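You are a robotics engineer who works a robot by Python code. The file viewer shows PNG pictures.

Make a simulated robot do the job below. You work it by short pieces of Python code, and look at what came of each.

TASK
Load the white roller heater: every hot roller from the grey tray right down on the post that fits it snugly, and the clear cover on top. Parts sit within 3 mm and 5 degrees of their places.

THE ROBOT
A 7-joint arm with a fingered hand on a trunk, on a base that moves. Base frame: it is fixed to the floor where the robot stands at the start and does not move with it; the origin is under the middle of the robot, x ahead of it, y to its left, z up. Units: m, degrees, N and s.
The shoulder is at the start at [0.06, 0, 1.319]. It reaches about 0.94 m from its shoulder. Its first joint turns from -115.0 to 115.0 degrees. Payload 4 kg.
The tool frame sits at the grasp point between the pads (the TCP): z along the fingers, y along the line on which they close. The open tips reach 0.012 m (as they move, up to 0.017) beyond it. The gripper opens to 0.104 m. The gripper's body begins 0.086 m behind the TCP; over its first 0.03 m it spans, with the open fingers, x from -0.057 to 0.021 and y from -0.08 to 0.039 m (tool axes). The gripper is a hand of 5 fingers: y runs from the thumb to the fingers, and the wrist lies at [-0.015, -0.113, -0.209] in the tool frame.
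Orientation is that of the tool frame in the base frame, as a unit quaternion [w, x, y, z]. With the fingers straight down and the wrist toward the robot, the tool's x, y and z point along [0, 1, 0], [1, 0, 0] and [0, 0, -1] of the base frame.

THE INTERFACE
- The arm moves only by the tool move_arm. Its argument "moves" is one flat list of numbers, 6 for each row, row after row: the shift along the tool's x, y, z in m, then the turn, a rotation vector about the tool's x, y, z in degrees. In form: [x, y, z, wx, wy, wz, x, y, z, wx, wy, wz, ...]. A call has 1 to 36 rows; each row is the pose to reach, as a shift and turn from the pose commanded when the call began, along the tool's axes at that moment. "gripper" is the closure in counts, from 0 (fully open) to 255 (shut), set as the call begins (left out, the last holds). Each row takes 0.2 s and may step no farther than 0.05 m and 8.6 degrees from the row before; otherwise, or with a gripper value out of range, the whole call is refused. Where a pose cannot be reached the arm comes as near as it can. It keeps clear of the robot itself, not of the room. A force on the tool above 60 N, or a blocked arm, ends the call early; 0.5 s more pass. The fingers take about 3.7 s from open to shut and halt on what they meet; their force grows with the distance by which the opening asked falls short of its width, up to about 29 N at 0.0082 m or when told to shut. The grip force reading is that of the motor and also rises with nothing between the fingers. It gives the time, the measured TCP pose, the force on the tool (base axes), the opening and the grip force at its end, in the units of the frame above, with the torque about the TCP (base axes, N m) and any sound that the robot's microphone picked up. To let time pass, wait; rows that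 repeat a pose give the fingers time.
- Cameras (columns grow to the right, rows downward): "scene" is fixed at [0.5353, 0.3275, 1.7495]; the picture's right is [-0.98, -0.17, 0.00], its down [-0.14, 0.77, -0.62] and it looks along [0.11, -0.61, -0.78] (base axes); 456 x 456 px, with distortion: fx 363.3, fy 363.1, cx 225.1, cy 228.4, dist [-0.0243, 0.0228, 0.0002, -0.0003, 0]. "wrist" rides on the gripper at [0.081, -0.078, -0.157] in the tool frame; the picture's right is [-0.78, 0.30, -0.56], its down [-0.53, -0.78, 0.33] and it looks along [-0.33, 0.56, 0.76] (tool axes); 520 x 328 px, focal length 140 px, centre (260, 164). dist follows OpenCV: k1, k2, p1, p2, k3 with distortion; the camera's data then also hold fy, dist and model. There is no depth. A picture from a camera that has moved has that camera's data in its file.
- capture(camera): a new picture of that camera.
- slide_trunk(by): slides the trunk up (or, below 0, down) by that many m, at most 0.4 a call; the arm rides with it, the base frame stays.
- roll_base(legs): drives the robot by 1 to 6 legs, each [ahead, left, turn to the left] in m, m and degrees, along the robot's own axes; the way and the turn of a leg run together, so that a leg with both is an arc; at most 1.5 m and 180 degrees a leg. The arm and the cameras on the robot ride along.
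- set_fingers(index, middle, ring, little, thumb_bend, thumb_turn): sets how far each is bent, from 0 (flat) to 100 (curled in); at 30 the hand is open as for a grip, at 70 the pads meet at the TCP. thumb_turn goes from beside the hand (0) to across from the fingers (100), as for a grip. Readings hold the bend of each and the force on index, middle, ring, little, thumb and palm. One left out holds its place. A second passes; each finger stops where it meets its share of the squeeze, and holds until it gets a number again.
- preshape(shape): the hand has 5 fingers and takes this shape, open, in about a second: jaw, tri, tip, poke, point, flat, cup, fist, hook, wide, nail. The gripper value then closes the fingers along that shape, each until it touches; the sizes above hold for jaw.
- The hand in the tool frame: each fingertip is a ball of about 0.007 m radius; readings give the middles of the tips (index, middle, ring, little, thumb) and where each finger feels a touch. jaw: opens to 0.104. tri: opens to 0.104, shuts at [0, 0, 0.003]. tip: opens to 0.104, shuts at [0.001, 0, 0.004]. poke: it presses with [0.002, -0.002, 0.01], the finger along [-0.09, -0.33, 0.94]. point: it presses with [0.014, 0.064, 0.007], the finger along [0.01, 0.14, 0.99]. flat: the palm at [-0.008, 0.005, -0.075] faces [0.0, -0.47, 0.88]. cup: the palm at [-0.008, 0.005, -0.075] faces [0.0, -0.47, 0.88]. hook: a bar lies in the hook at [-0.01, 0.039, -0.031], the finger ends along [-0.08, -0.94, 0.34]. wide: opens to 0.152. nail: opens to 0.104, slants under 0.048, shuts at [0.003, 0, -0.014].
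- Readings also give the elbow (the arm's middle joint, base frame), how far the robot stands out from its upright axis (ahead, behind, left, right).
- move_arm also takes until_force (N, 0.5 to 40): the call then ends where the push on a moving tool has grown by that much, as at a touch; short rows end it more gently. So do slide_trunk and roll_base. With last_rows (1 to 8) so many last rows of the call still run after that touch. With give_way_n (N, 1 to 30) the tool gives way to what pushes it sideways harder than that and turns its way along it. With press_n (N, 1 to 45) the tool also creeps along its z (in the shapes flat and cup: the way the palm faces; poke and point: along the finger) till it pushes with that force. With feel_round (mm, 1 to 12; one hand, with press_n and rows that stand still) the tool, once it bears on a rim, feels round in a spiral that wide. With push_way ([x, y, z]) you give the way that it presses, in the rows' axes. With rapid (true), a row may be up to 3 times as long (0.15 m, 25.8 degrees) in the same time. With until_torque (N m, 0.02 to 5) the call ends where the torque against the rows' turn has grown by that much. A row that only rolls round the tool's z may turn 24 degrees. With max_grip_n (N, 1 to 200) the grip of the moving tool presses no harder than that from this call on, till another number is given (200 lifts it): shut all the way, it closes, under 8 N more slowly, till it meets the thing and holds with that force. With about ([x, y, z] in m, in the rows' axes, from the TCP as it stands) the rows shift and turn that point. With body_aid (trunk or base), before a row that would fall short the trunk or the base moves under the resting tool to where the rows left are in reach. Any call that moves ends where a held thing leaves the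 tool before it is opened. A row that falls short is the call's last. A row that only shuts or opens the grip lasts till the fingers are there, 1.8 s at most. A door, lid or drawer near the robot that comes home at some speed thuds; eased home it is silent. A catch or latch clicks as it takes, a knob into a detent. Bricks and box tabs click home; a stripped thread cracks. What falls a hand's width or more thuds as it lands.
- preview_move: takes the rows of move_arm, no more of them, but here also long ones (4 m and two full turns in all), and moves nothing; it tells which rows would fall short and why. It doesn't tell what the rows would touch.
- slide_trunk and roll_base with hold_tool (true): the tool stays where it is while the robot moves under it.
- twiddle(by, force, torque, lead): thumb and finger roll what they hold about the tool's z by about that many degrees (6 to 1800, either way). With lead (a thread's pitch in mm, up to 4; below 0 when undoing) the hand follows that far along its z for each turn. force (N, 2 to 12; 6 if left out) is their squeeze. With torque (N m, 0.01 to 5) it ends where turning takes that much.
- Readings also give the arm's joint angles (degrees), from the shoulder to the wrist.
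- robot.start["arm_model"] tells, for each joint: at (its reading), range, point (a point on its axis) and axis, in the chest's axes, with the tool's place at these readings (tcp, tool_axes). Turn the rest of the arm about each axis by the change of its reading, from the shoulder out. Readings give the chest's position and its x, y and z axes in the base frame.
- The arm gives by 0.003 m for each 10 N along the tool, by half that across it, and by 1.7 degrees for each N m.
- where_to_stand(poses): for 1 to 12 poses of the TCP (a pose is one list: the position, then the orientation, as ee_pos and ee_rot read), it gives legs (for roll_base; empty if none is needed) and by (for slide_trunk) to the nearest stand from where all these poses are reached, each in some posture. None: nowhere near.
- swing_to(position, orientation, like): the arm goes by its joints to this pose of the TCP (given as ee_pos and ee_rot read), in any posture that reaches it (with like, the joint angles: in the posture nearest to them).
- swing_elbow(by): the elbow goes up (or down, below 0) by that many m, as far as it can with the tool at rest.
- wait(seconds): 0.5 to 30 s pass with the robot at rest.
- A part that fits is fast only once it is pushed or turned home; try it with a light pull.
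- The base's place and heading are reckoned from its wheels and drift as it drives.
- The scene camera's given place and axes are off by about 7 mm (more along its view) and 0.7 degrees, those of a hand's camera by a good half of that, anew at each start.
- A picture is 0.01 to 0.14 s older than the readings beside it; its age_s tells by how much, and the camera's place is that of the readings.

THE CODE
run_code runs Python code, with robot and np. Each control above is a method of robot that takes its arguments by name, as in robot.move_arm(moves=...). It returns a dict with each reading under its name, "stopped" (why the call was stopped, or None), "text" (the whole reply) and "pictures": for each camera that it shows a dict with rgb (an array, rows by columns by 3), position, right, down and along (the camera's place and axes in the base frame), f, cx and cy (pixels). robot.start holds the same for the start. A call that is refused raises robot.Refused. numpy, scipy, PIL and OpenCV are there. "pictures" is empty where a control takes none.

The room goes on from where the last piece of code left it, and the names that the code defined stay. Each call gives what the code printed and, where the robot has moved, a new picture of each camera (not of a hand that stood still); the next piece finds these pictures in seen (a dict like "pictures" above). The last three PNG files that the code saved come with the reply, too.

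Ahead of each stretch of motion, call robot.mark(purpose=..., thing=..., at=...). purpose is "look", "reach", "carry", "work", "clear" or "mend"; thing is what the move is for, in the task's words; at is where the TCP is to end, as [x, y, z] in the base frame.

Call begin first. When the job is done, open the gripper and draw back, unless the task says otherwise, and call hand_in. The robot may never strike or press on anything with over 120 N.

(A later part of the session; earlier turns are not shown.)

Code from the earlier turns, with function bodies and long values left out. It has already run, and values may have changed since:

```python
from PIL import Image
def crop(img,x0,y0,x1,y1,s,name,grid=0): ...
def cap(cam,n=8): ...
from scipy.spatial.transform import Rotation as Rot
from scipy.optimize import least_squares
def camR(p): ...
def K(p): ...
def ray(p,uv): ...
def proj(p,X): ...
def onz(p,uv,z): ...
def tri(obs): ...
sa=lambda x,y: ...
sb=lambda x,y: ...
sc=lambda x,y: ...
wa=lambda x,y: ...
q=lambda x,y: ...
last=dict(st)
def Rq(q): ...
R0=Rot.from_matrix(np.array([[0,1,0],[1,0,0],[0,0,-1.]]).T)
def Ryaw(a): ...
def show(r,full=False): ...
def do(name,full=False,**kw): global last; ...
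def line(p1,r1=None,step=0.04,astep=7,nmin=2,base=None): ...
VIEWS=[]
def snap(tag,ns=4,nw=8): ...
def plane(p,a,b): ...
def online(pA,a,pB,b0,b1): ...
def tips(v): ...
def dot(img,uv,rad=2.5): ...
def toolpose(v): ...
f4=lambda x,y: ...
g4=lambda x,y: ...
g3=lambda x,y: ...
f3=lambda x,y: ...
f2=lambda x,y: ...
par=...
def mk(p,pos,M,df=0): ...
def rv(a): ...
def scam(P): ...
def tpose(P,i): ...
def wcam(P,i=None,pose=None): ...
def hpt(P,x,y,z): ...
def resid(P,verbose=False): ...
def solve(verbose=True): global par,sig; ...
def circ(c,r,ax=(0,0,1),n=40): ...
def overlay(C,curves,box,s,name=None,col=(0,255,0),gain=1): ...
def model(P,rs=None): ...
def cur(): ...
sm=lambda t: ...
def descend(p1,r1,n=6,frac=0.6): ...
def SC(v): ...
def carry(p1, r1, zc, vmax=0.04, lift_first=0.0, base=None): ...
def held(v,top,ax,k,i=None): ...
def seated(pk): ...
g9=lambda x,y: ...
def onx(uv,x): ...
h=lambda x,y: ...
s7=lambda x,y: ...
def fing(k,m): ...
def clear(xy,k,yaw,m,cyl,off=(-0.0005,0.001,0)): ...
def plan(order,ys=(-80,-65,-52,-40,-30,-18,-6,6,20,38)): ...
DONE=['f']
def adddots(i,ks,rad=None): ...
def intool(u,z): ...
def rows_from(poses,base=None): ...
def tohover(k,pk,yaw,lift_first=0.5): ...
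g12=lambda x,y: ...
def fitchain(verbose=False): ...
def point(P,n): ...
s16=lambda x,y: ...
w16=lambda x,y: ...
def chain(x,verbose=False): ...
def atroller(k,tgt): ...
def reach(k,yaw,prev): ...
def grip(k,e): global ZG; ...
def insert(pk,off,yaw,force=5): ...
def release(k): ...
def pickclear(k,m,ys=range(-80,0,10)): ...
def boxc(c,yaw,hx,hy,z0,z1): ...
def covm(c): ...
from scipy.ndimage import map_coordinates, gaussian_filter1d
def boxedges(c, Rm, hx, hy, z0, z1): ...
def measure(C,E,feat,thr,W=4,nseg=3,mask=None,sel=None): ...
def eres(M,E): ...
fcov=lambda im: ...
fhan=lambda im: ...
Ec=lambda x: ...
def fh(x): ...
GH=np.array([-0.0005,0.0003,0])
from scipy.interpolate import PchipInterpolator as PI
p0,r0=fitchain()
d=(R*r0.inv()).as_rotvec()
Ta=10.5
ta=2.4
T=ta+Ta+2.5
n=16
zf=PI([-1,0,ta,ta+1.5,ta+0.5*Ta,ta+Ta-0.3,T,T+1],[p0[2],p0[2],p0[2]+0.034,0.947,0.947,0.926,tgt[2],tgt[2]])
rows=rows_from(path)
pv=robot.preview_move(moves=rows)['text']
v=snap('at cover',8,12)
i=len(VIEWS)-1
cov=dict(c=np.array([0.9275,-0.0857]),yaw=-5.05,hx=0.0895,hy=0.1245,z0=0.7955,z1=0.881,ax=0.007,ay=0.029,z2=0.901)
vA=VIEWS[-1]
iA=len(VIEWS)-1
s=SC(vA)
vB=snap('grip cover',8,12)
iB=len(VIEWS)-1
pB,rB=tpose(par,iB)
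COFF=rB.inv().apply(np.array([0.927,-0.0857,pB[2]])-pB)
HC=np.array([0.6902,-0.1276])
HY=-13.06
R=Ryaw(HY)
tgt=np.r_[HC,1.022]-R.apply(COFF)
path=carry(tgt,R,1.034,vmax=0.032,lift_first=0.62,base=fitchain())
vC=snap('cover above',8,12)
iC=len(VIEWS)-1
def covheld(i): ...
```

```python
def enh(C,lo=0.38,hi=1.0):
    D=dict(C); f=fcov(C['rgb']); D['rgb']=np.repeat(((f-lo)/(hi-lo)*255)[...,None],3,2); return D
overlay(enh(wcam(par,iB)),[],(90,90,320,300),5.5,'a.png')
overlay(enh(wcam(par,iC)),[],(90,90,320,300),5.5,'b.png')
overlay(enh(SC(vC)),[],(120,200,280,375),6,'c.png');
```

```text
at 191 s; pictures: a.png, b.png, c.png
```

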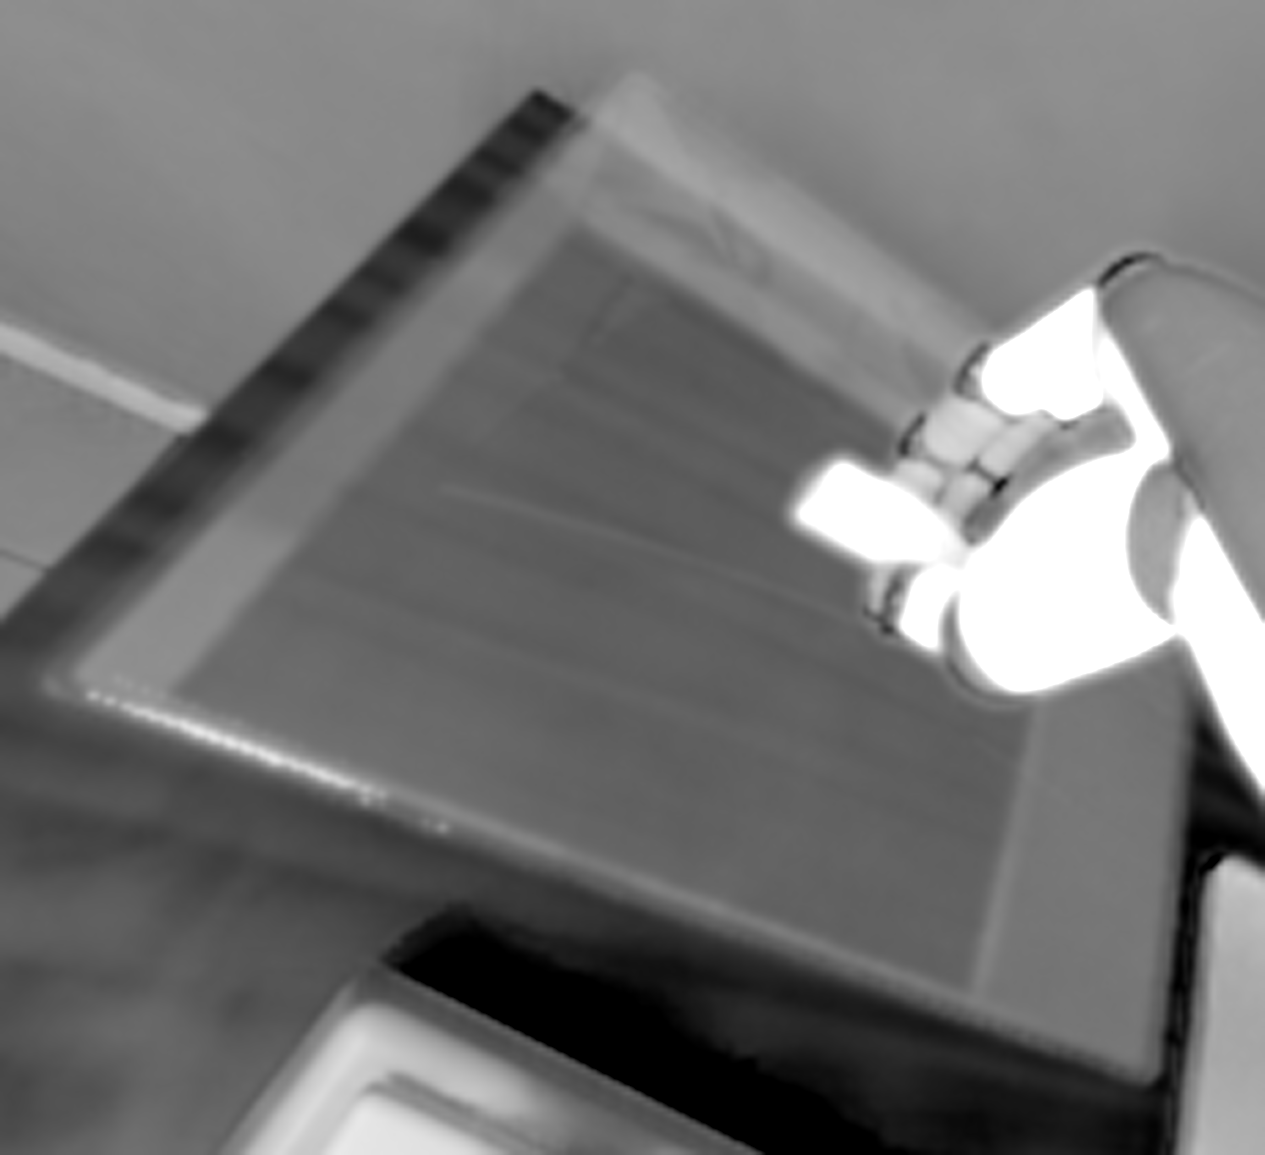

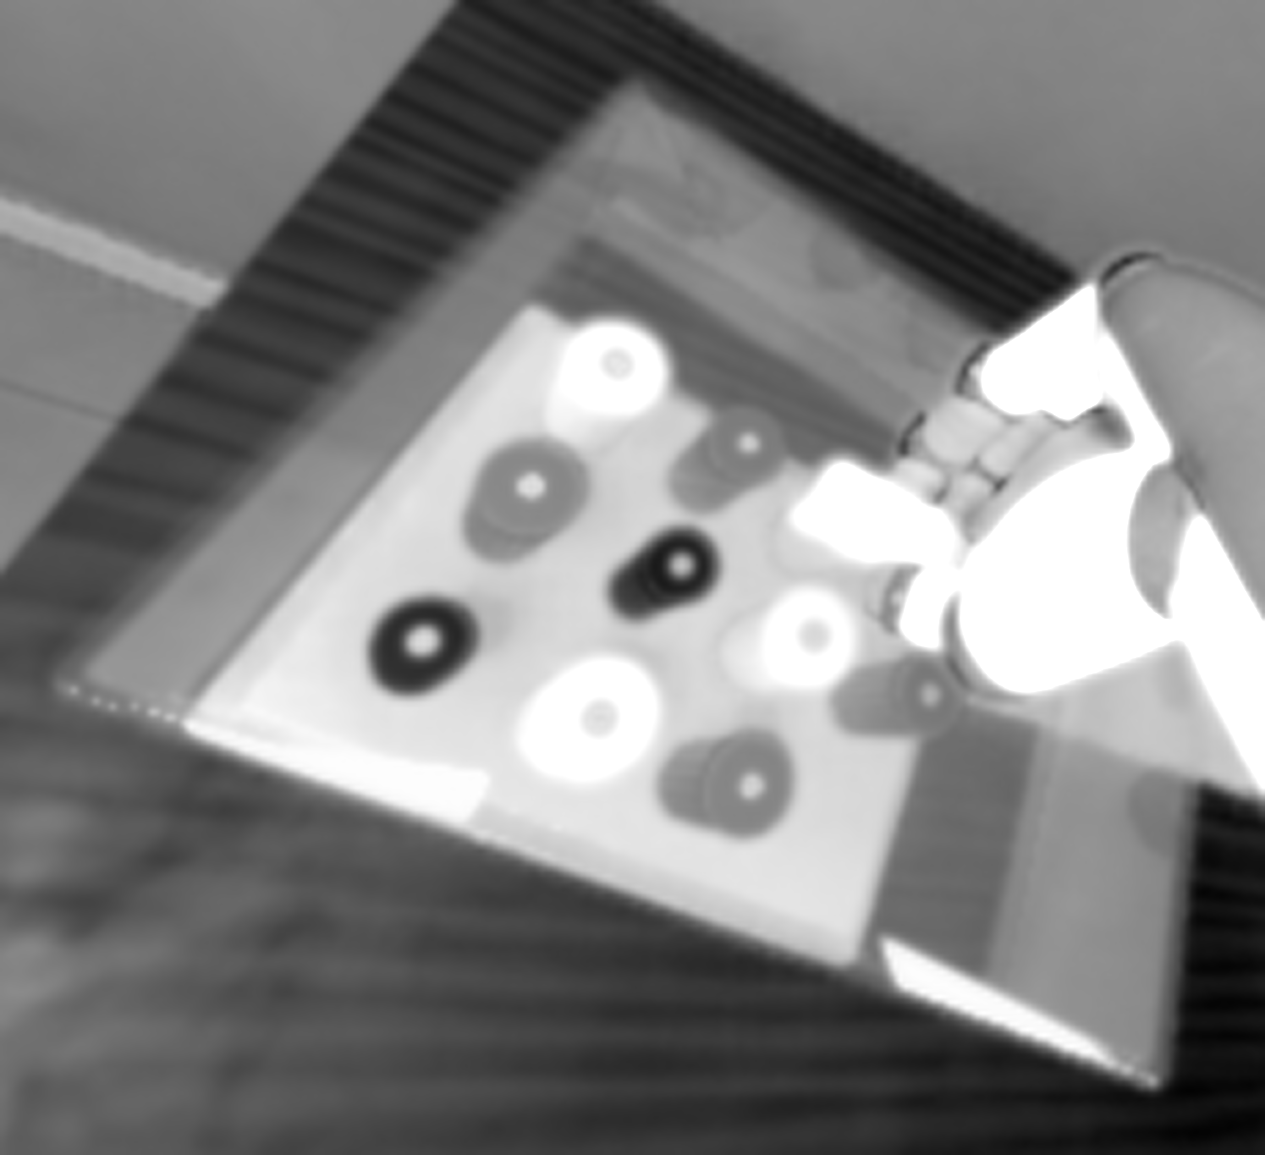

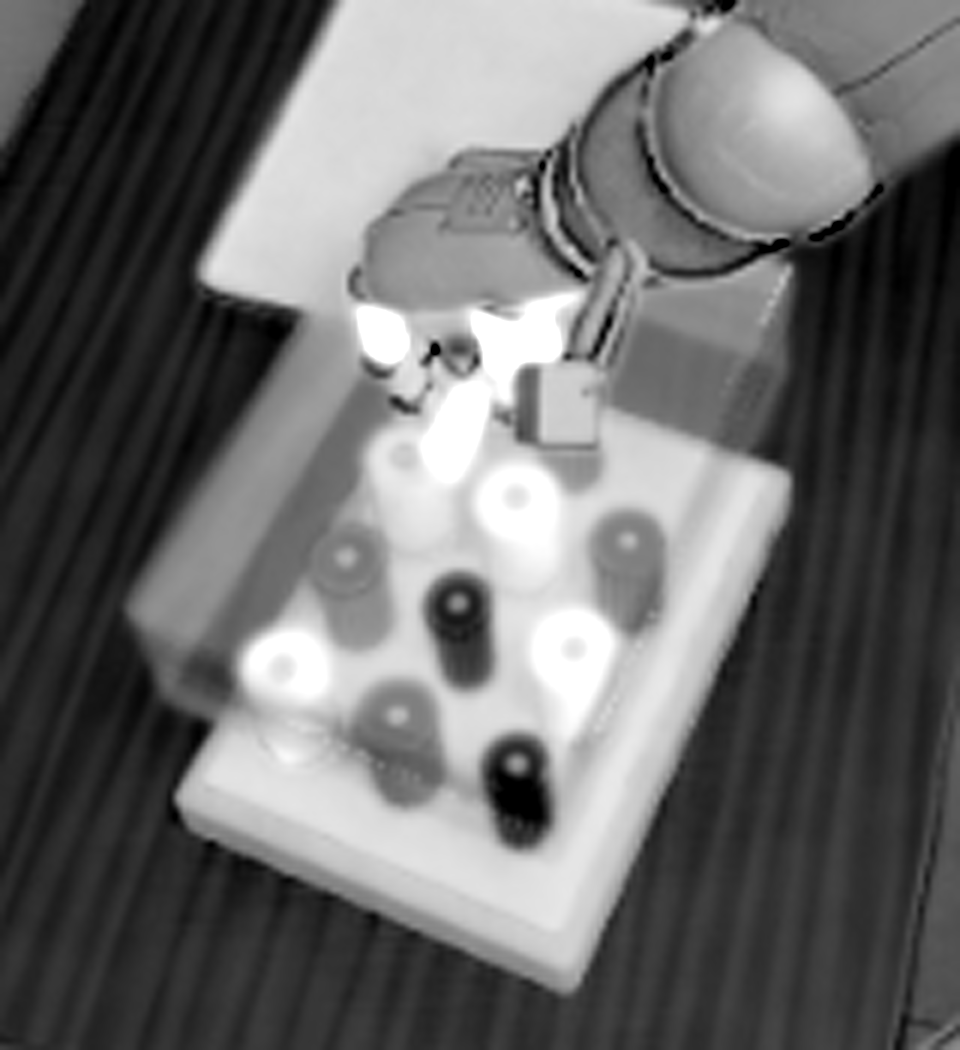

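```python
c0=wcam(par,iB,pose=(np.zeros(3),Rot.identity()))
Rc=rv([0,0,-5.05]); cc=np.array([0.927,-0.0857,0])
T=lambda x,y,z:rB.inv().apply(Rc.apply([x,y,z])+cc-pB)
ix,iy,ox,oy=0.087,0.122,0.0905,0.1255
# name, A, B, sign(+1: feature falls outward), outward dir, t ranges
ED=[('Lt',T(-ix,iy,.878),T(ix,iy,.878),1,[0,1,0],[(.05,.2),(.2,.4),(.4,.7)]),
('Lb',T(-ix,iy,.7955),T(ix,iy,.7955),-1,[0,1,0],[(.78,.95)]),
('Ft',T(ox,oy,.881),T(ox,-oy,.881),1,[1,0,0],[(.05,.15),(.15,.3),(.3,.42)]),
('Fb',T(ix,iy,.7955),T(ix,-iy,.7955),-1,[1,0,0],[(.04,.18),(.18,.35),(.35,.5)]),
('Rt',T(-ox,-oy,.881),T(ox,-oy,.881),1,[0,-1,0],[(.05,.15),(.15,.3)]),
('Rb',T(-ix,-iy,.7955),T(ix,-iy,.7955),-1,[0,-1,0],[(.1,.25),(.25,.42)]),
('Nt',T(-ox,oy,.881),T(-ox,-oy,.881),1,[-1,0,0],[(.015,.06),(.63,.67)])]
piv=np.array([0,-0.002,0.004])
def tf(X,d): return rv(d[3:]).apply(X-piv)+piv+d[:3]
def meas(img,d,W=3.5):
    F=fcov(img); out=[]
    for j,(nm,A,B,sg,od,trs) in enumerate(ED):
        for t0,t1 in trs:
            X=tf(A+np.outer(np.linspace(t0,t1,31),B-A),d); uv=proj(c0,X); e=uv[-1]-uv[0]; e/=np.linalg.norm(e); n=np.array([-e[1],e[0]])
            if (proj(c0,X[15]+0.001*rB.inv().apply(Rc.apply(od)))[0]-uv[15])@n<0: n=-n
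            o=np.arange(-W-1,W+1.01,0.1); pts=uv[:,None]+o[None,:,None]*n-0.5
            pr=map_coordinates(F,[pts[...,1],pts[...,0]],order=1).mean(0); g=-sg*gaussian_filter1d(pr,8,order=1); g[:10]=-9;g[-10:]=-9; k=g.argmax()
            out.append((j,(t0+t1)/2,n,uv[15]+o[k]*n,o[k]))
    return out
mB=meas(vB['w']['rgb'],np.zeros(6)); print([(ED[m[0]][0],round(m[4],1)) for m in mB])
def fitcov(img,d=np.zeros(6)):
    for it in range(2):
        mC=meas(img,d)
        def f(d):
            r=[]
            for b,c in zip(mB,mC):
                _,A,B,*_=ED[c[0]]; r.append(((c[3]-proj(c0,tf(A+c[1]*(B-A),d))[0])@c[2]-b[4])/(0.3 if c[0]!=6 else 0.6))
            return np.r_[r,d[:3]/0.0003,d[3:]/3]
        s=least_squares(f,d,loss='soft_l1',x_scale=[.001]*3+[1]*3); d=s.x
    print([(ED[m[0]][0],round(x*0.3,1)) for m,x in zip(mC,s.fun)]); print('d',d,'+-',np.sqrt(np.diag(np.linalg.inv(s.jac.T@s.jac))))
    return d
dC=fitcov(vC['w']['rgb'])
def covheld(i,d):
    p,r=tpose(par,i); return [p+r.apply(tf(rB.inv().apply(X-pB),d)) for X in covm(cov)]
overlay(enh(SC(vC)),covheld(iC,dC),(120,200,280,375),6,'c.png');
overlay(enh(SC(vB)),covheld(iB,np.zeros(6)),(45,235,175,370),7,'b.png');
overlay(enh(wcam(par,iC)),covheld(iC,dC),(90,90,320,300),5,'a.png');
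```

```text
[('Lt', np.float64(-0.9)), ('Lt', np.float64(2.5)), ('Lt', np.float64(1.8)), ('Lb', np.float64(0.4)), ('Ft', np.float64(-2.7)), ('Ft', np.float64(-2.2)), ('Ft', np.float64(-2.1)), ('Fb', np.float64(0.9)), ('Fb', np.float64(1.0)), ('Fb', np.float64(0.6)), ('Rt', np.float64(-1.0)), ('Rt', np.float64(-0.9)), ('Rb', np.float64(1.2)), ('Rb', np.float64(1.1)), ('Nt', np.float64(-2.1)), ('Nt', np.float64(-0.2))]
[('Lt', np.float64(0.2)), ('Lt', np.float64(-3.5)), ('Lt', np.float64(-0.2)), ('Lb', np.float64(0.1)), ('Ft', np.float64(0.1)), ('Ft', np.float64(0.3)), ('Ft', np.float64(0.2)), ('Fb', np.float64(-0.2)), ('Fb', np.float64(-0.6)), ('Fb', np.float64(-0.1)), ('Rt', np.float64(-0.1)), ('Rt', np.float64(-0.2)), ('Rb', np.float64(0.2)), ('Rb', np.float64(0.2)), ('Nt', np.float64(0.0)), ('Nt', np.float64(-0.6))]
d [-0.0003  0.0002  0.      0.0395 -1.3107 -0.1869] +- [0.0003 0.0003 0.0002 0.2546 0.2236 0.1806]
at 191 s; pictures: c.png, b.png, a.png
```

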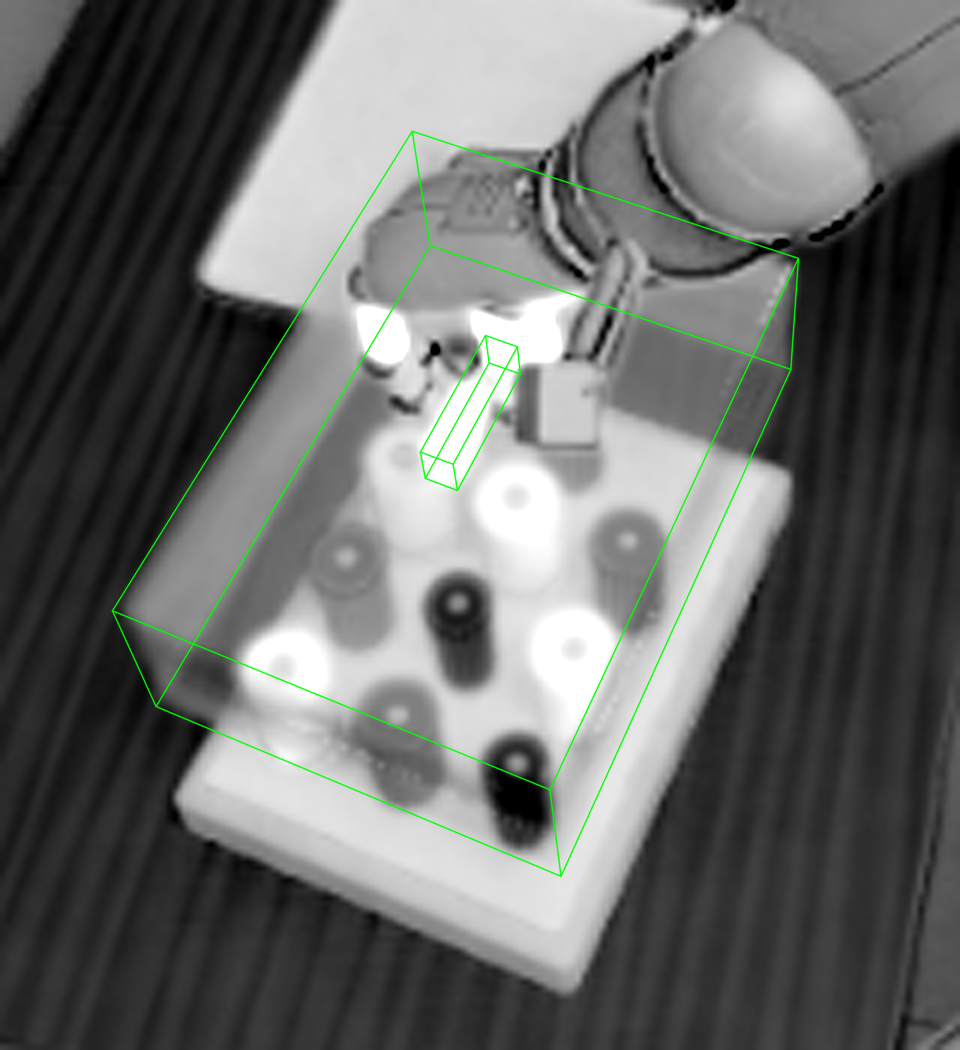

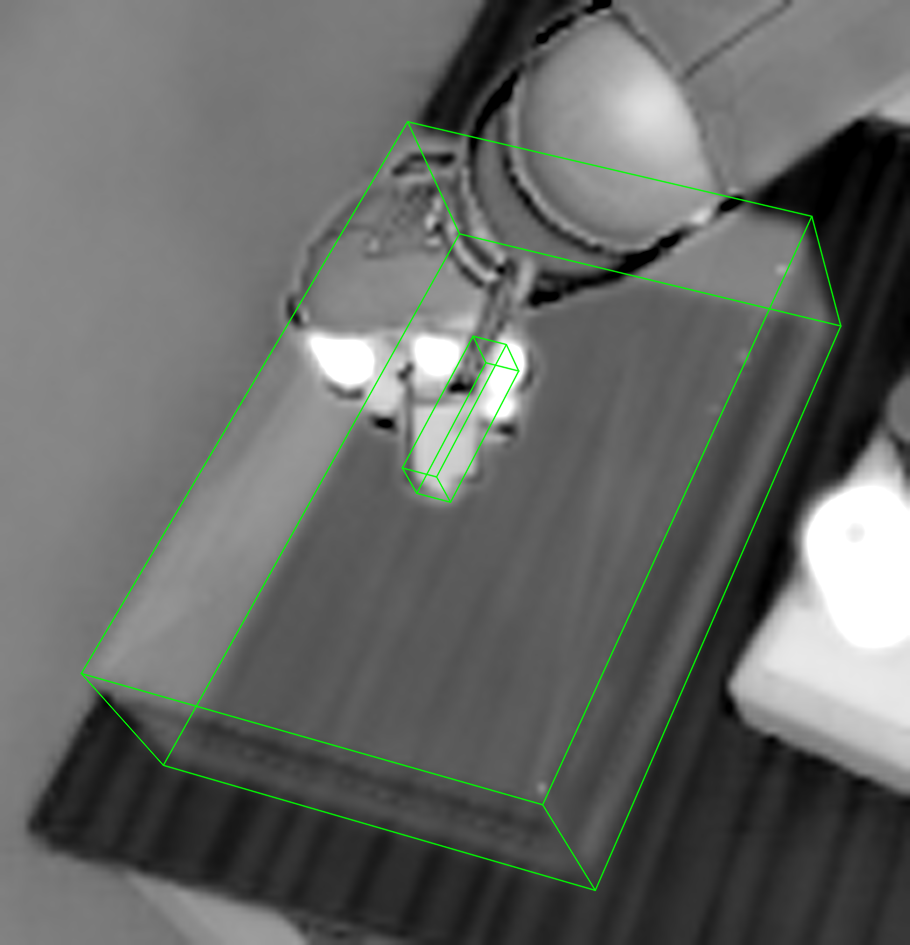

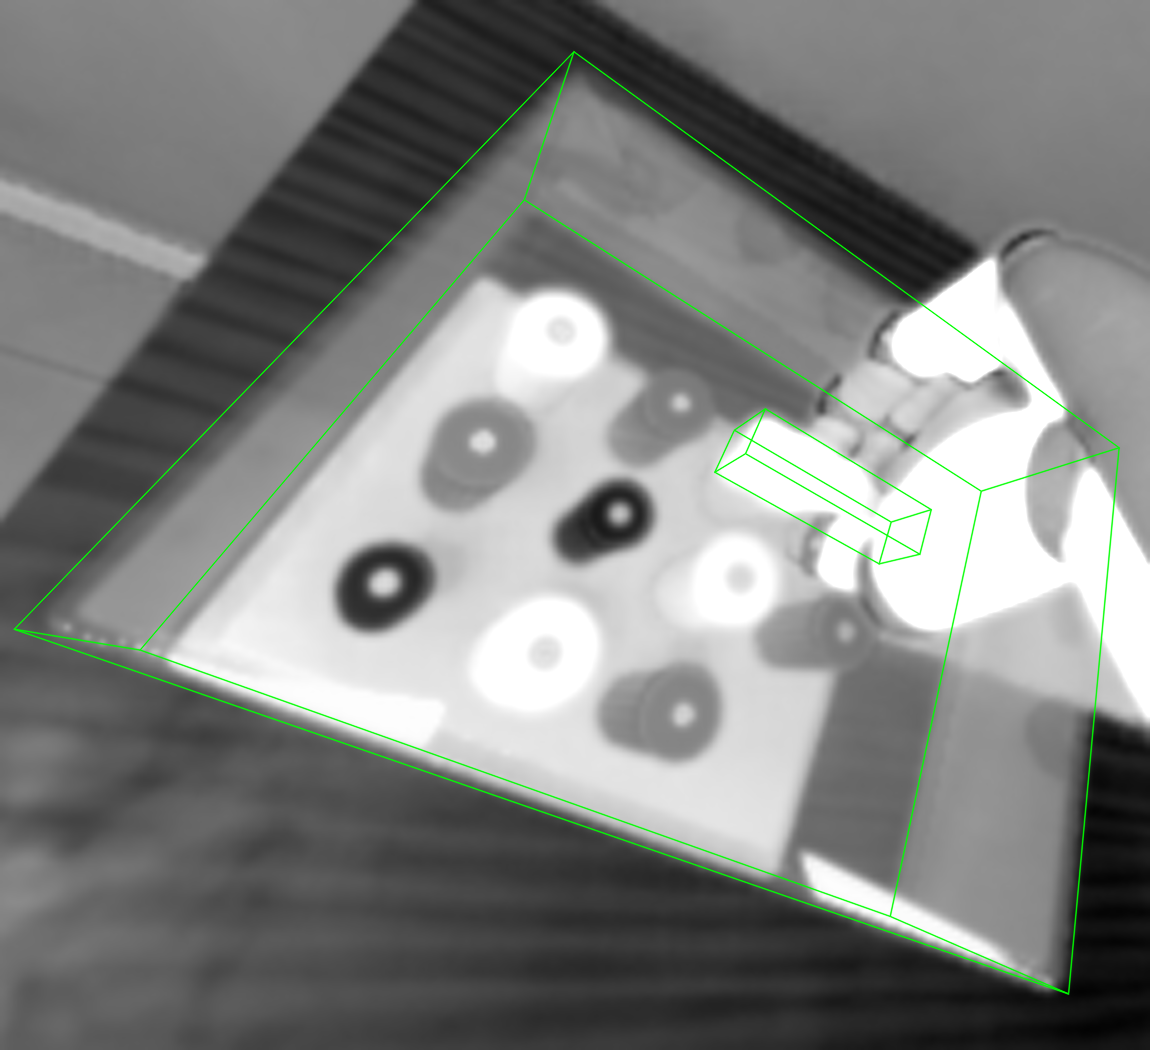

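```python
def heatfit(i,js):
    C=wcam(par,i); U={}
    for j in js:
        X=point(par,'t'+j)+[0,0,0.0135]; dep=(X-C['position'])@C['along']; U[j]=onz(C,dot(C['rgb'],proj(C,X)[0],max(3.5,140*0.0045/dep+1.5)),0.9088)[:2]
    def fh(x): Q=dict(par);Q['heat']=np.r_[x,par['heat'][3:]]; return np.concatenate([point(Q,'t'+j)[:2]-U[j] for j in U])
    o=least_squares(fh,par['heat'][:3],x_scale=[.001,.001,.3]); print('heater seen from view',i,o.x,o.fun.std()); return o.x
hC=heatfit(iC,'ijkfghdeb')
def covpose(i,d):
    p,r=tpose(par,i); o=tf(T(0,0,0.7955),d)+[-0.0003,-0.0005,0]; Rct=rv(d[3:])*rB.inv()*Rc
    print('cover bottom',p+r.apply(o),(r*Rct).as_euler('zyx',degrees=True)); return o,Rct
o,Rct=covpose(iC,dC)
Rt=rv([0,0,(HY+hC[2])/2])*Rct.inv(); pt=np.r_[(HC+hC[:2])/2,0.851]-Rt.apply(o); print(pt,(Rt*R0.inv()).as_euler('zyx',degrees=True),fitchain()[0],cur()[0])
p0,r0=fitchain(); dd=(Rt*r0.inv()).as_rotvec(); n=7
path=[(p0+(pt-p0)*[sm(i/4),sm(i/4),sm(i/n)],Rot.from_rotvec(dd*sm(i/4))*r0) for i in range(1,n+1)]
r=do('move_arm',moves=rows_from(path))
vD=snap('cover low',8,12); iD=len(VIEWS)-1
hD=heatfit(iD,'ijkghe'); dD=fitcov(vD['w']['rgb'],dC); covpose(iD,dC)
overlay(wcam(par,iD),[],(90,90,320,300),5.5,'a.png')
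overlay(SC(vD),[],(135,235,270,375),9,'b.png',gain=1.15)
overlay(enh(SC(vD)),covheld(iD,dC),(135,235,270,375),8,'c.png');
```

```text
heater seen from view 43 [  0.6896  -0.1269 -13.2727] 0.0003042944425354744
cover bottom [ 0.6885 -0.1289  0.9235] [-12.9066   0.4164  -1.3083]
[ 0.6911 -0.1267  0.9503] [-13.312   -0.4051   1.3386] [ 0.6907 -0.1267  1.0232] [ 0.6904 -0.1262  1.0227]
{'stopped': None, 'time_s': 193.1, 'ee_pos': [0.6915, -0.1258, 0.9497], 'contact_force': [0.5, 0.5, -3.7], 'wrist_torque': [0.0, -0.02, 0.01], 'grip_width': 0.007, 'finger_force': 25.0, 'finger forces': [8.8, 13.8, 0.1, 0.0, 22.4, 0.0]} rot [-13.07  -0.56   1.32]
heater seen from view 44 [  0.6898  -0.1273 -13.2091] 0.00026897885294959687
[('Lt', np.float64(-0.4)), ('Lt', np.float64(-2.6)), ('Lt', np.float64(3.5)), ('Lb', np.float64(-2.7)), ('Ft', np.float64(2.1)), ('Ft', np.float64(-0.5)), ('Ft', np.float64(0.2)), ('Fb', np.float64(-3.3)), ('Fb', np.float64(-3.4)), ('Fb', np.float64(1.2)), ('Rt', np.float64(0.2)), ('Rt', np.float64(-0.5)), ('Rb', np.float64(-0.1)), ('Rb', np.float64(-0.7)), ('Nt', np.float64(-0.2)), ('Nt', np.float64(0.7))]
d [-0.0029 -0.      0.0005  1.5061 -1.5902 -1.038 ] +- [0.001  0.0003 0.0005 0.6385 0.6156 0.3438]
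cover bottom [ 0.6903 -0.1273  0.8504] [-12.9148  -0.2378   0.008 ]
at 193 s; pictures: scene, wrist, a.png, b.png, c.png
```

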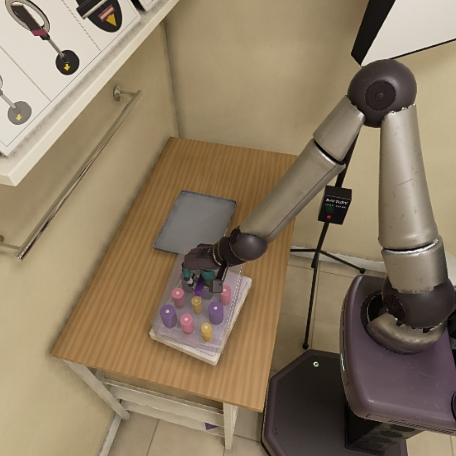

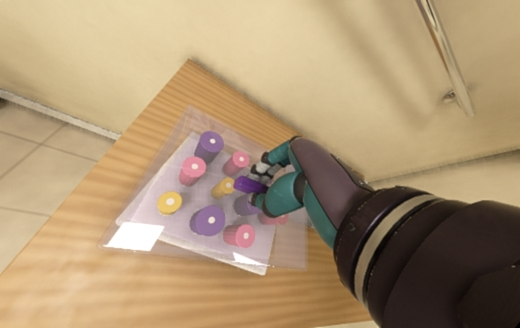

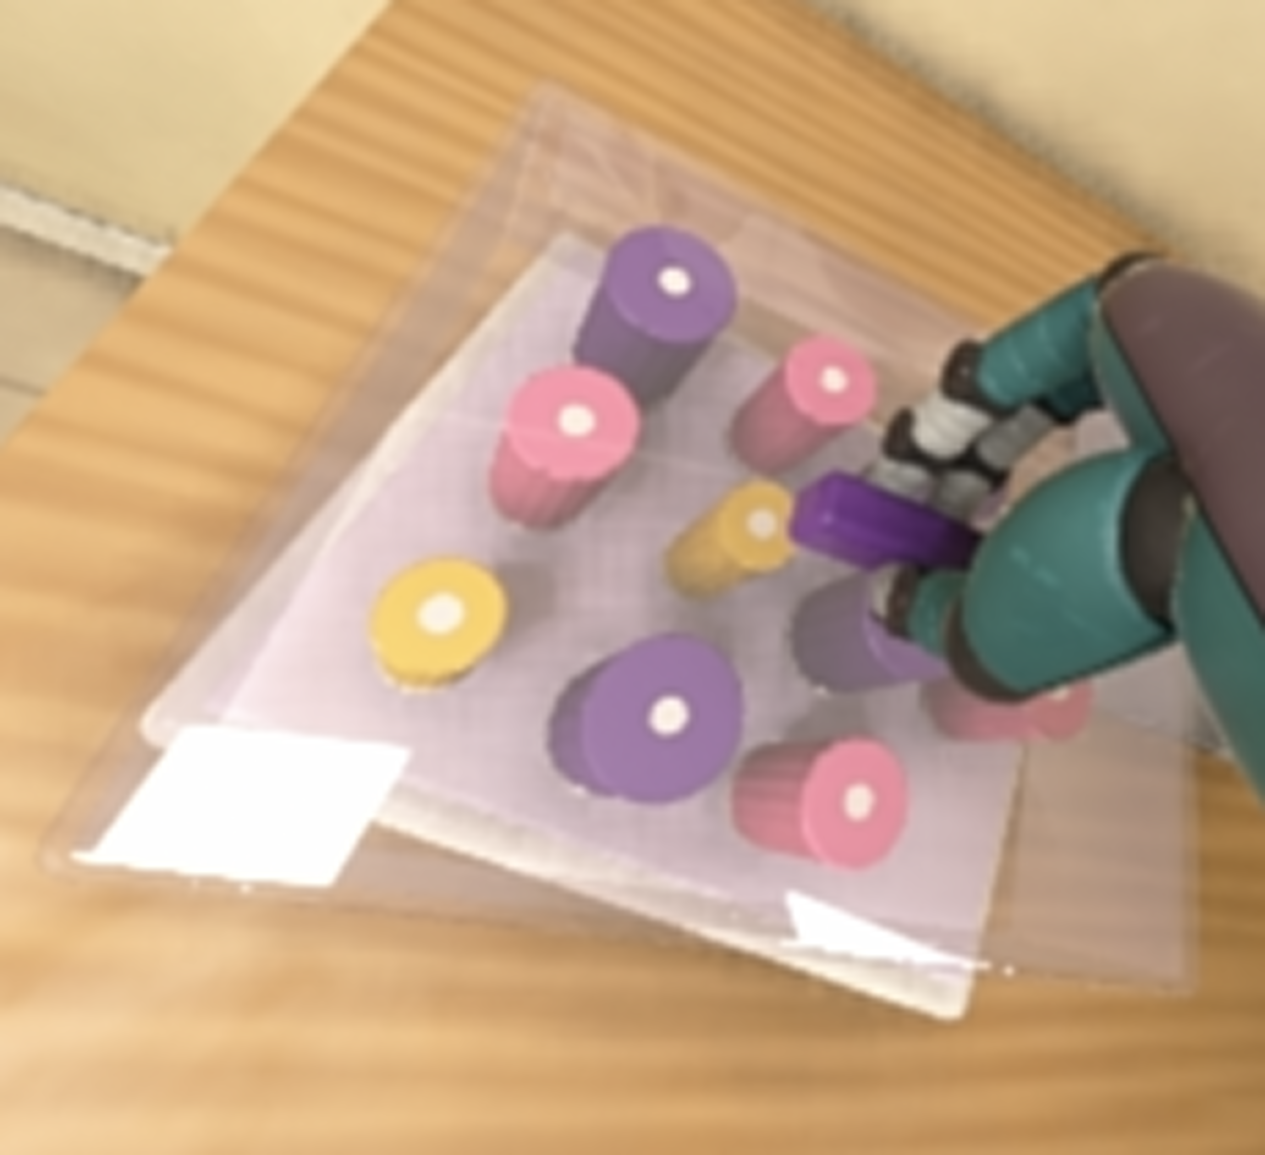

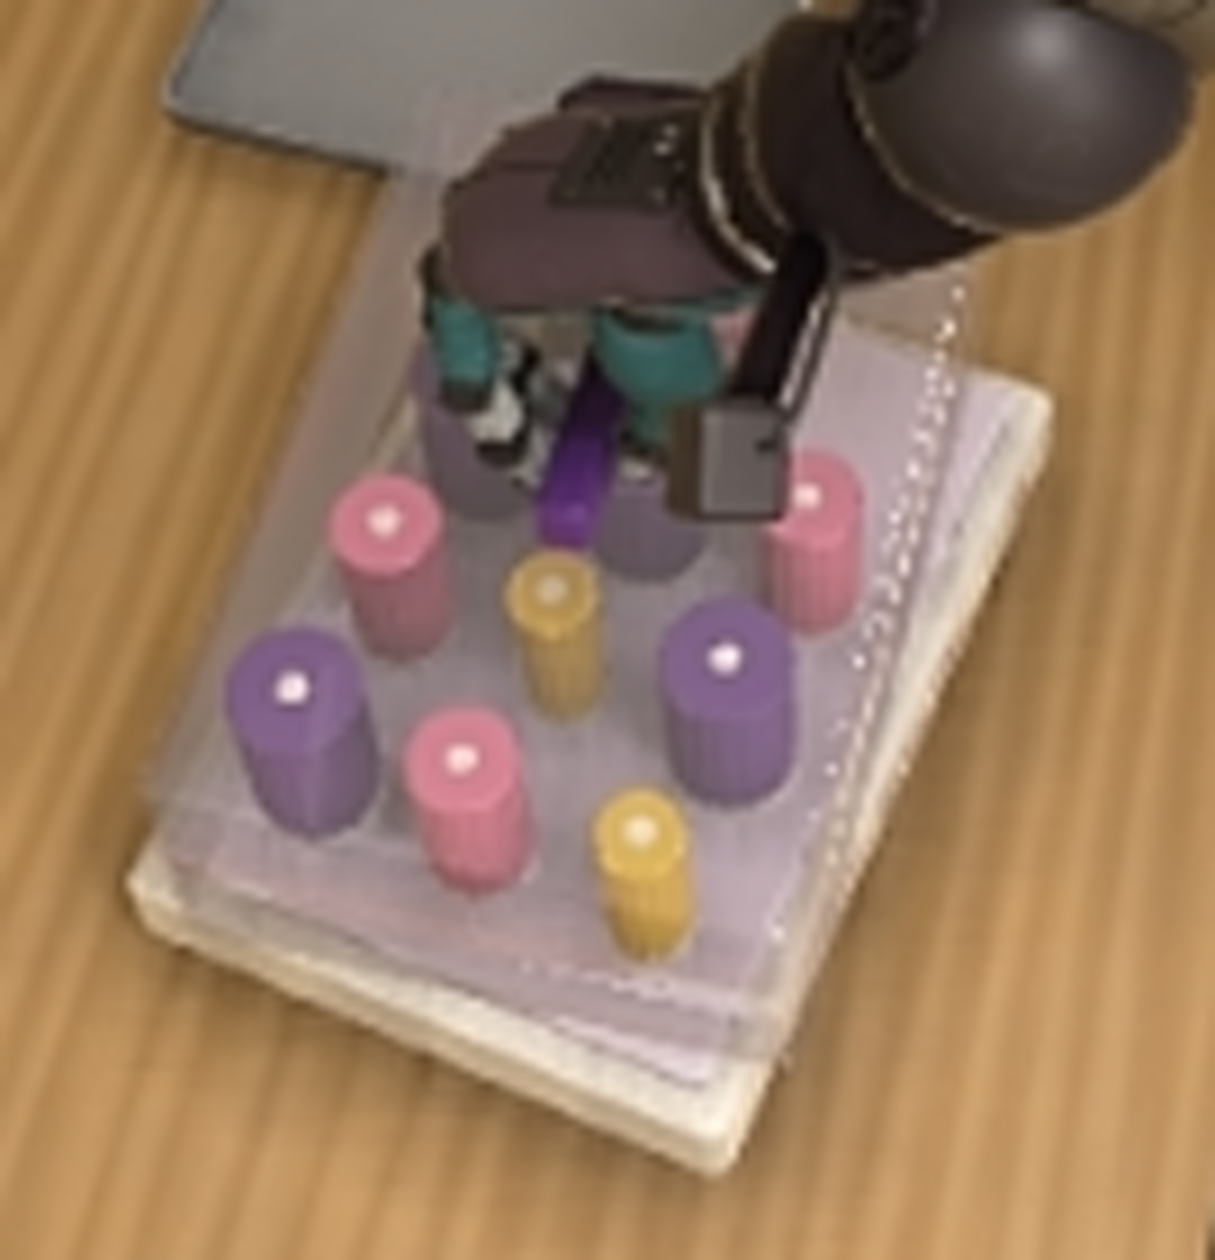

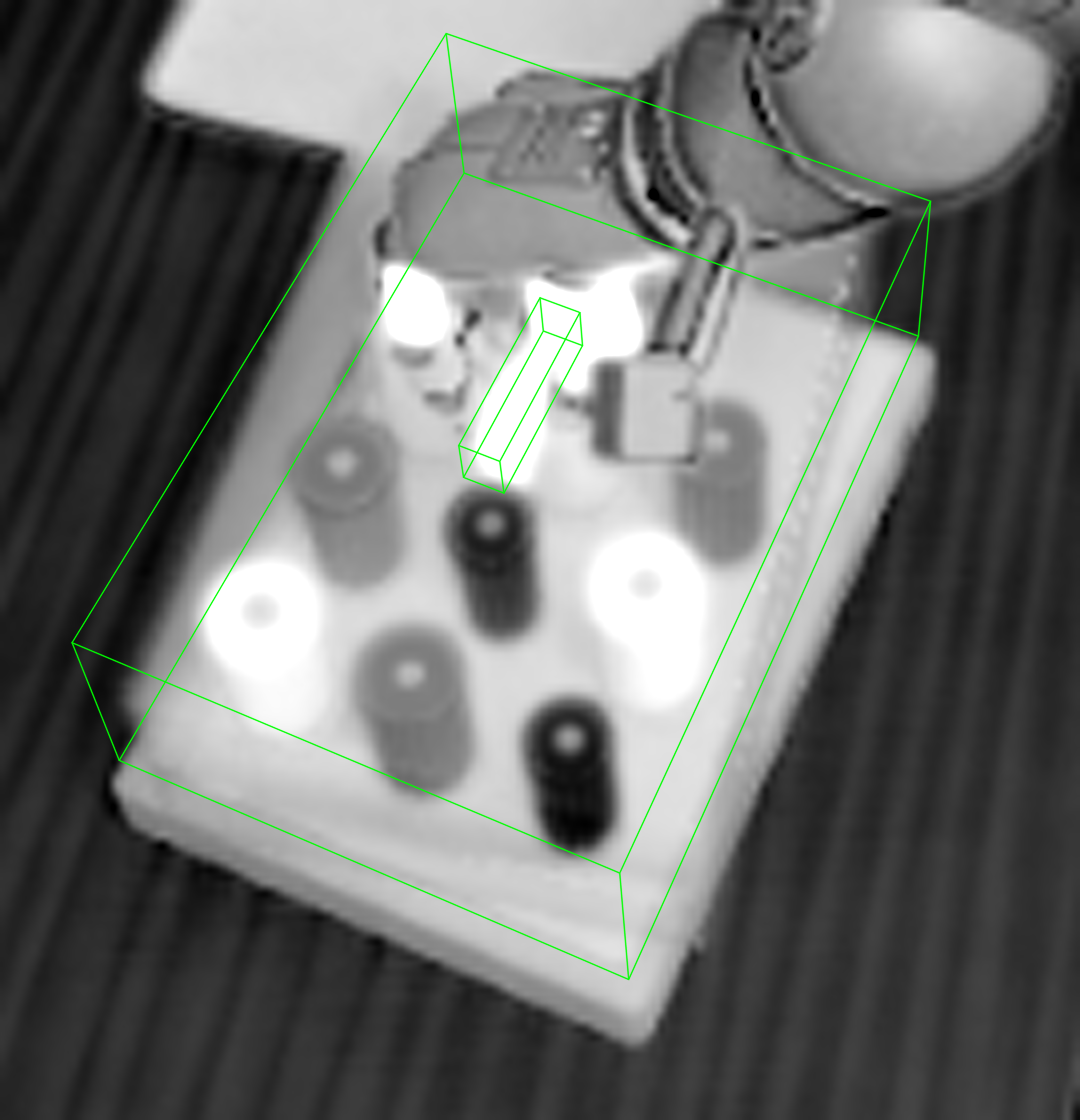

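```python
print(last['text'])
w=lambda x,y:np.array((90+x/5.5,90+y/5.5))
cornB=[w(38,682),w(640,68),w(1158,1084)]; cornD=[w(38,868),w(545,77),w(1193,993)]
X3=[onz(c0,u,0.0147) for u in cornB]
def fitcorners(cs,d=np.zeros(6)):
    f=lambda d:np.r_[np.concatenate([proj(c0,tf(X,d))[0]-u for X,u in zip(X3,cs)])/0.7,d[:3]/0.002]
    s=least_squares(f,d,x_scale=[.001]*3+[1]*3); print(s.x,s.fun.round(1)); return s.x
dD=fitcorners(cornD); covpose(iD,dD)
overlay(wcam(par,iD),covheld(iD,dD),(90,90,320,300),5,'a.png')
a=overlay(wcam(par,iC),[],(225,145,305,225),8,gain=1.3); b=overlay(wcam(par,iD),[],(225,145,305,225),8,gain=1.3); Image.fromarray(np.hstack([a,b])).save('b.png')
overlay(SC(vD),covheld(iD,dD),(135,235,270,375),8,'c.png');
```

```text
time_s: 193.1
ee_pos: [0.6915, -0.1258, 0.9497]
ee_rot: [-0.006, 0.783, 0.622, 0.011]
contact_force: [0.5, 0.5, -3.7]
wrist_torque: [0.0, -0.02, 0.01]
grip_width: 0.007
finger_force: 25.0
shape: tri
bend: [68.0, 66.0, 100.0, 100.0, 65.0, 100.0]
finger forces: [8.8, 13.8, 0.1, 0.0, 22.4, 0.0]
fingertips: [[0.0103, 0.0087, 0.0044], [-0.0066, 0.0118, 0.0038], [-0.0248, -0.0038, -0.0654], [-0.0369, -0.006, -0.0699], [-0.0031, -0.0149, 0.0028]]
touch: [[0.0096, 0.0055, 0.0037], [-0.008, 0.0075, 0.0041], -, -, [-0.0017, -0.0101, 0.0027]]
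joint angles: [52.7, 38.9, 46.2, 125.6, 54.2, -24.4, -68.3]
elbow: [0.3928, -0.226, 1.4416]
joints allow a turn about the tool's z of: [340.0, -220.0]
trunk travel left (down, up): [-0.749, 0.241]
robot x, y, heading: [0.1987, -0.0487, 0.0]
stands out: [0.539, 0.276, 0.276, 0.276]
chest position: [0.2029, -0.0495, 1.1677]
chest axes: [[1.0, -0.002, -0.0014], [0.002, 1.0, 0.0001], [0.0014, -0.0001, 1.0]]
[ 0.0006 -0.0008  0.0007 -0.5315  0.2961 -9.8954] [-0.   0.   0.2 -0.1  0.1 -0.1  0.3 -0.4  0.4]
cover bottom [ 0.6912 -0.1236  0.8498] [-3.1936 -1.1507  1.4842]
at 193 s; pictures: a.png, b.png, c.png
```

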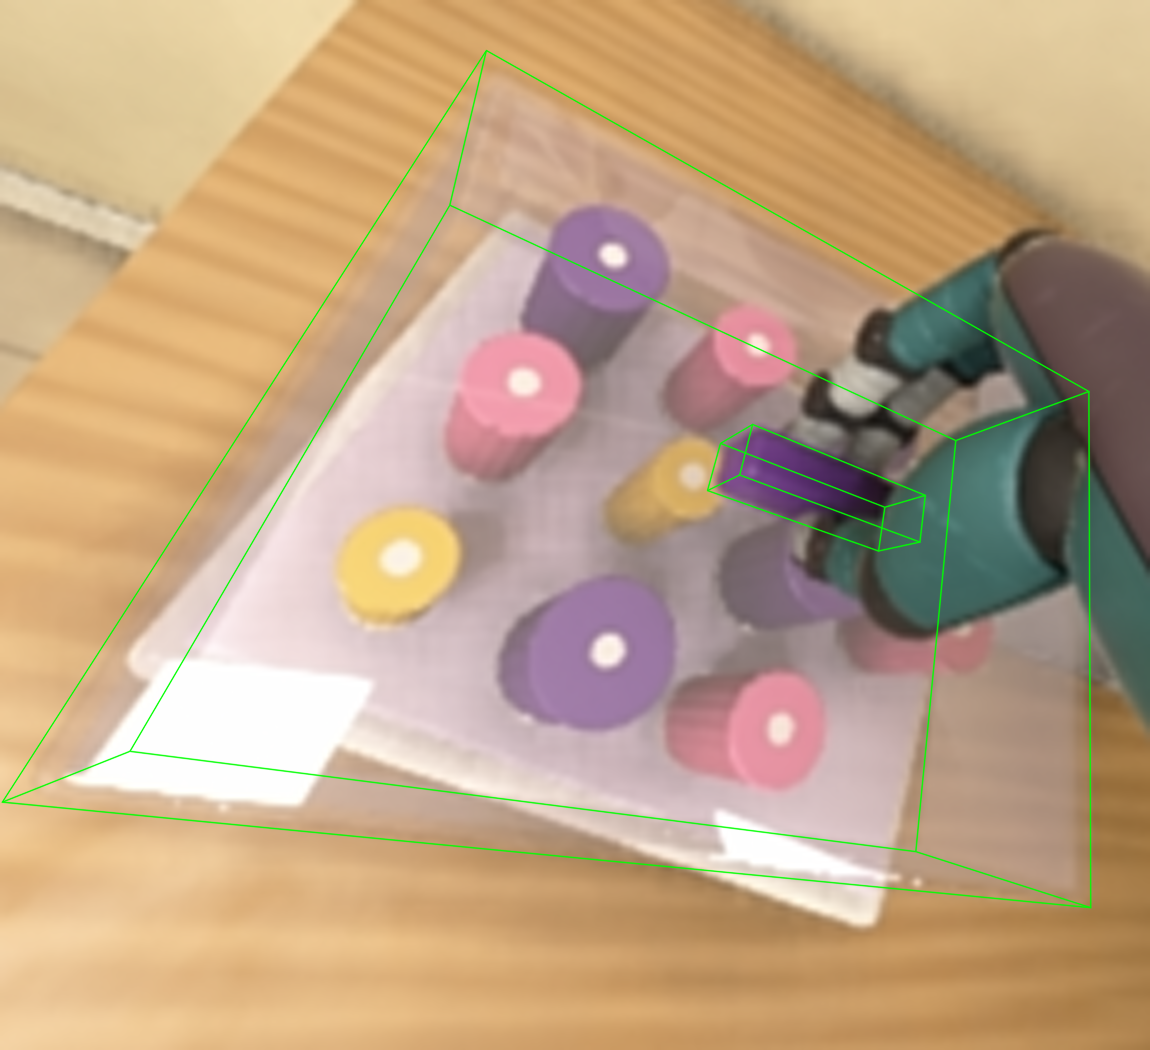

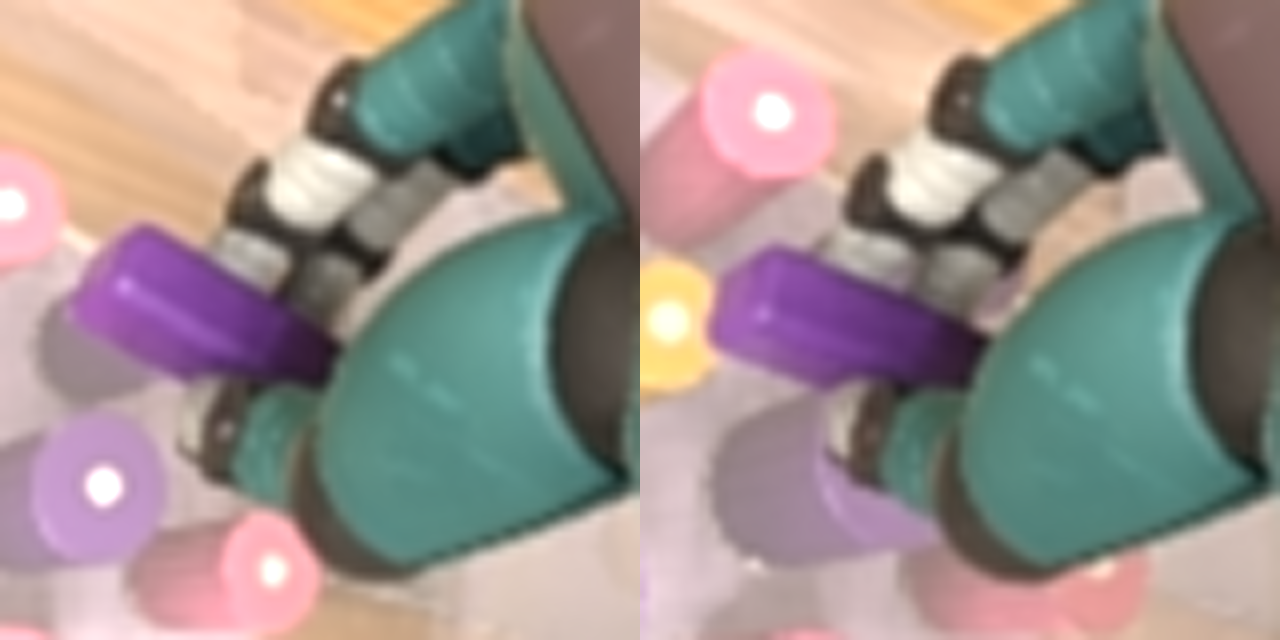

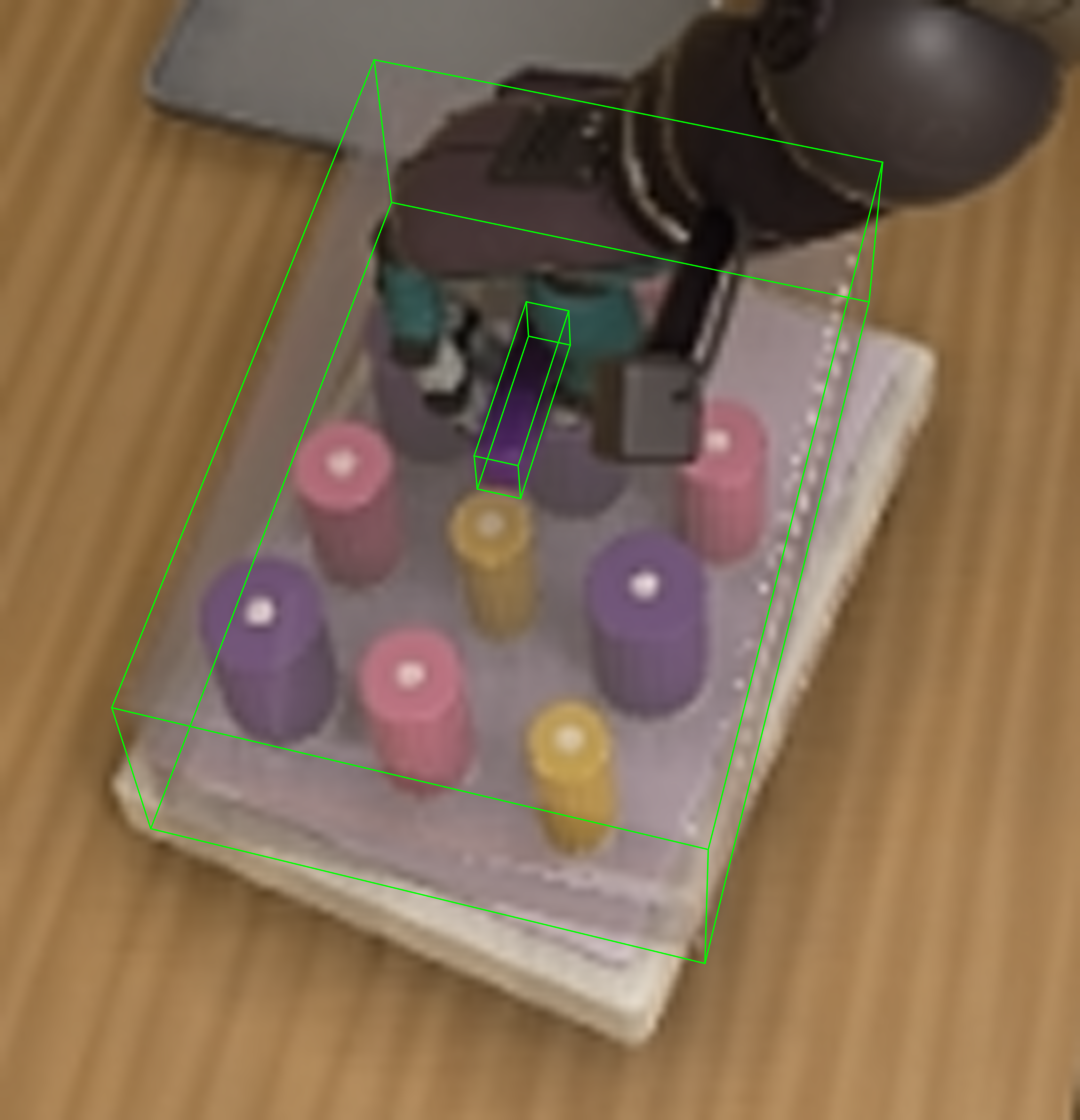

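```python
robot.mark(purpose='mend',thing='clear cover',at=[0.691,-0.126,0.95])
r=do('move_arm',moves=[0]*6*5,gripper=255,max_grip_n=12,full=True)
vE=snap('cover eased',8,12); iE=len(VIEWS)-1
overlay(wcam(par,iE),[],(90,90,320,300),5.5,'a.png')
overlay(enh(wcam(par,iE)),[],(90,90,320,300),5.5,'b.png')
overlay(SC(vE),[],(135,235,270,375),8,'c.png');
```

```text
{'stopped': None, 'time_s': 194.3, 'ee_pos': [0.6912, -0.126, 0.9497], 'contact_force': [0.8, 0.6, -3.9], 'wrist_torque': [0.0, 0.02, -0.02], 'grip_width': 0.0084, 'finger_force': 12.2, 'finger forces': [6.2, 5.7, 0.0, 0.0, 11.8, 0.1]} rot [-13.07  -0.56   1.32]
time_s: 194.3
ee_pos: [0.6912, -0.126, 0.9497]
ee_rot: [-0.006, 0.783, 0.622, 0.011]
contact_force: [0.8, 0.6, -3.9]
mean force: [0.1, 0.02, -3.0]
wrist_torque: [0.0, 0.02, -0.02]
grip_width: 0.0084
finger_force: 12.2
shape: tri
bend: [66.0, 67.0, 100.0, 100.0, 65.0, 100.0]
finger forces: [6.2, 5.7, 0.0, 0.0, 11.8, 0.1]
fingertips: [[0.0099, 0.0118, 0.0044], [-0.0096, 0.0111, 0.0045], [-0.0248, -0.0038, -0.0654], [-0.0369, -0.006, -0.0699], [0.0001, -0.0155, 0.0031]]
touch: [[0.0104, 0.0062, 0.0048], [-0.0105, 0.006, 0.004], -, -, [0.0004, -0.0094, 0.0031]]
joint angles: [52.7, 38.8, 46.1, 125.5, 54.4, -24.3, -68.4]
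elbow: [0.3928, -0.226, 1.4416]
joints allow a turn about the tool's z of: [340.0, -220.0]
trunk travel left (down, up): [-0.749, 0.241]
robot x, y, heading: [0.1987, -0.0487, 0.0]
stands out: [0.539, 0.276, 0.276, 0.276]
chest position: [0.2029, -0.0495, 1.1677]
chest axes: [[1.0, -0.002, -0.0013], [0.002, 1.0, 0.0001], [0.0013, -0.0001, 1.0]]
at 194 s; pictures: scene, wrist, a.png, b.png, c.png
```

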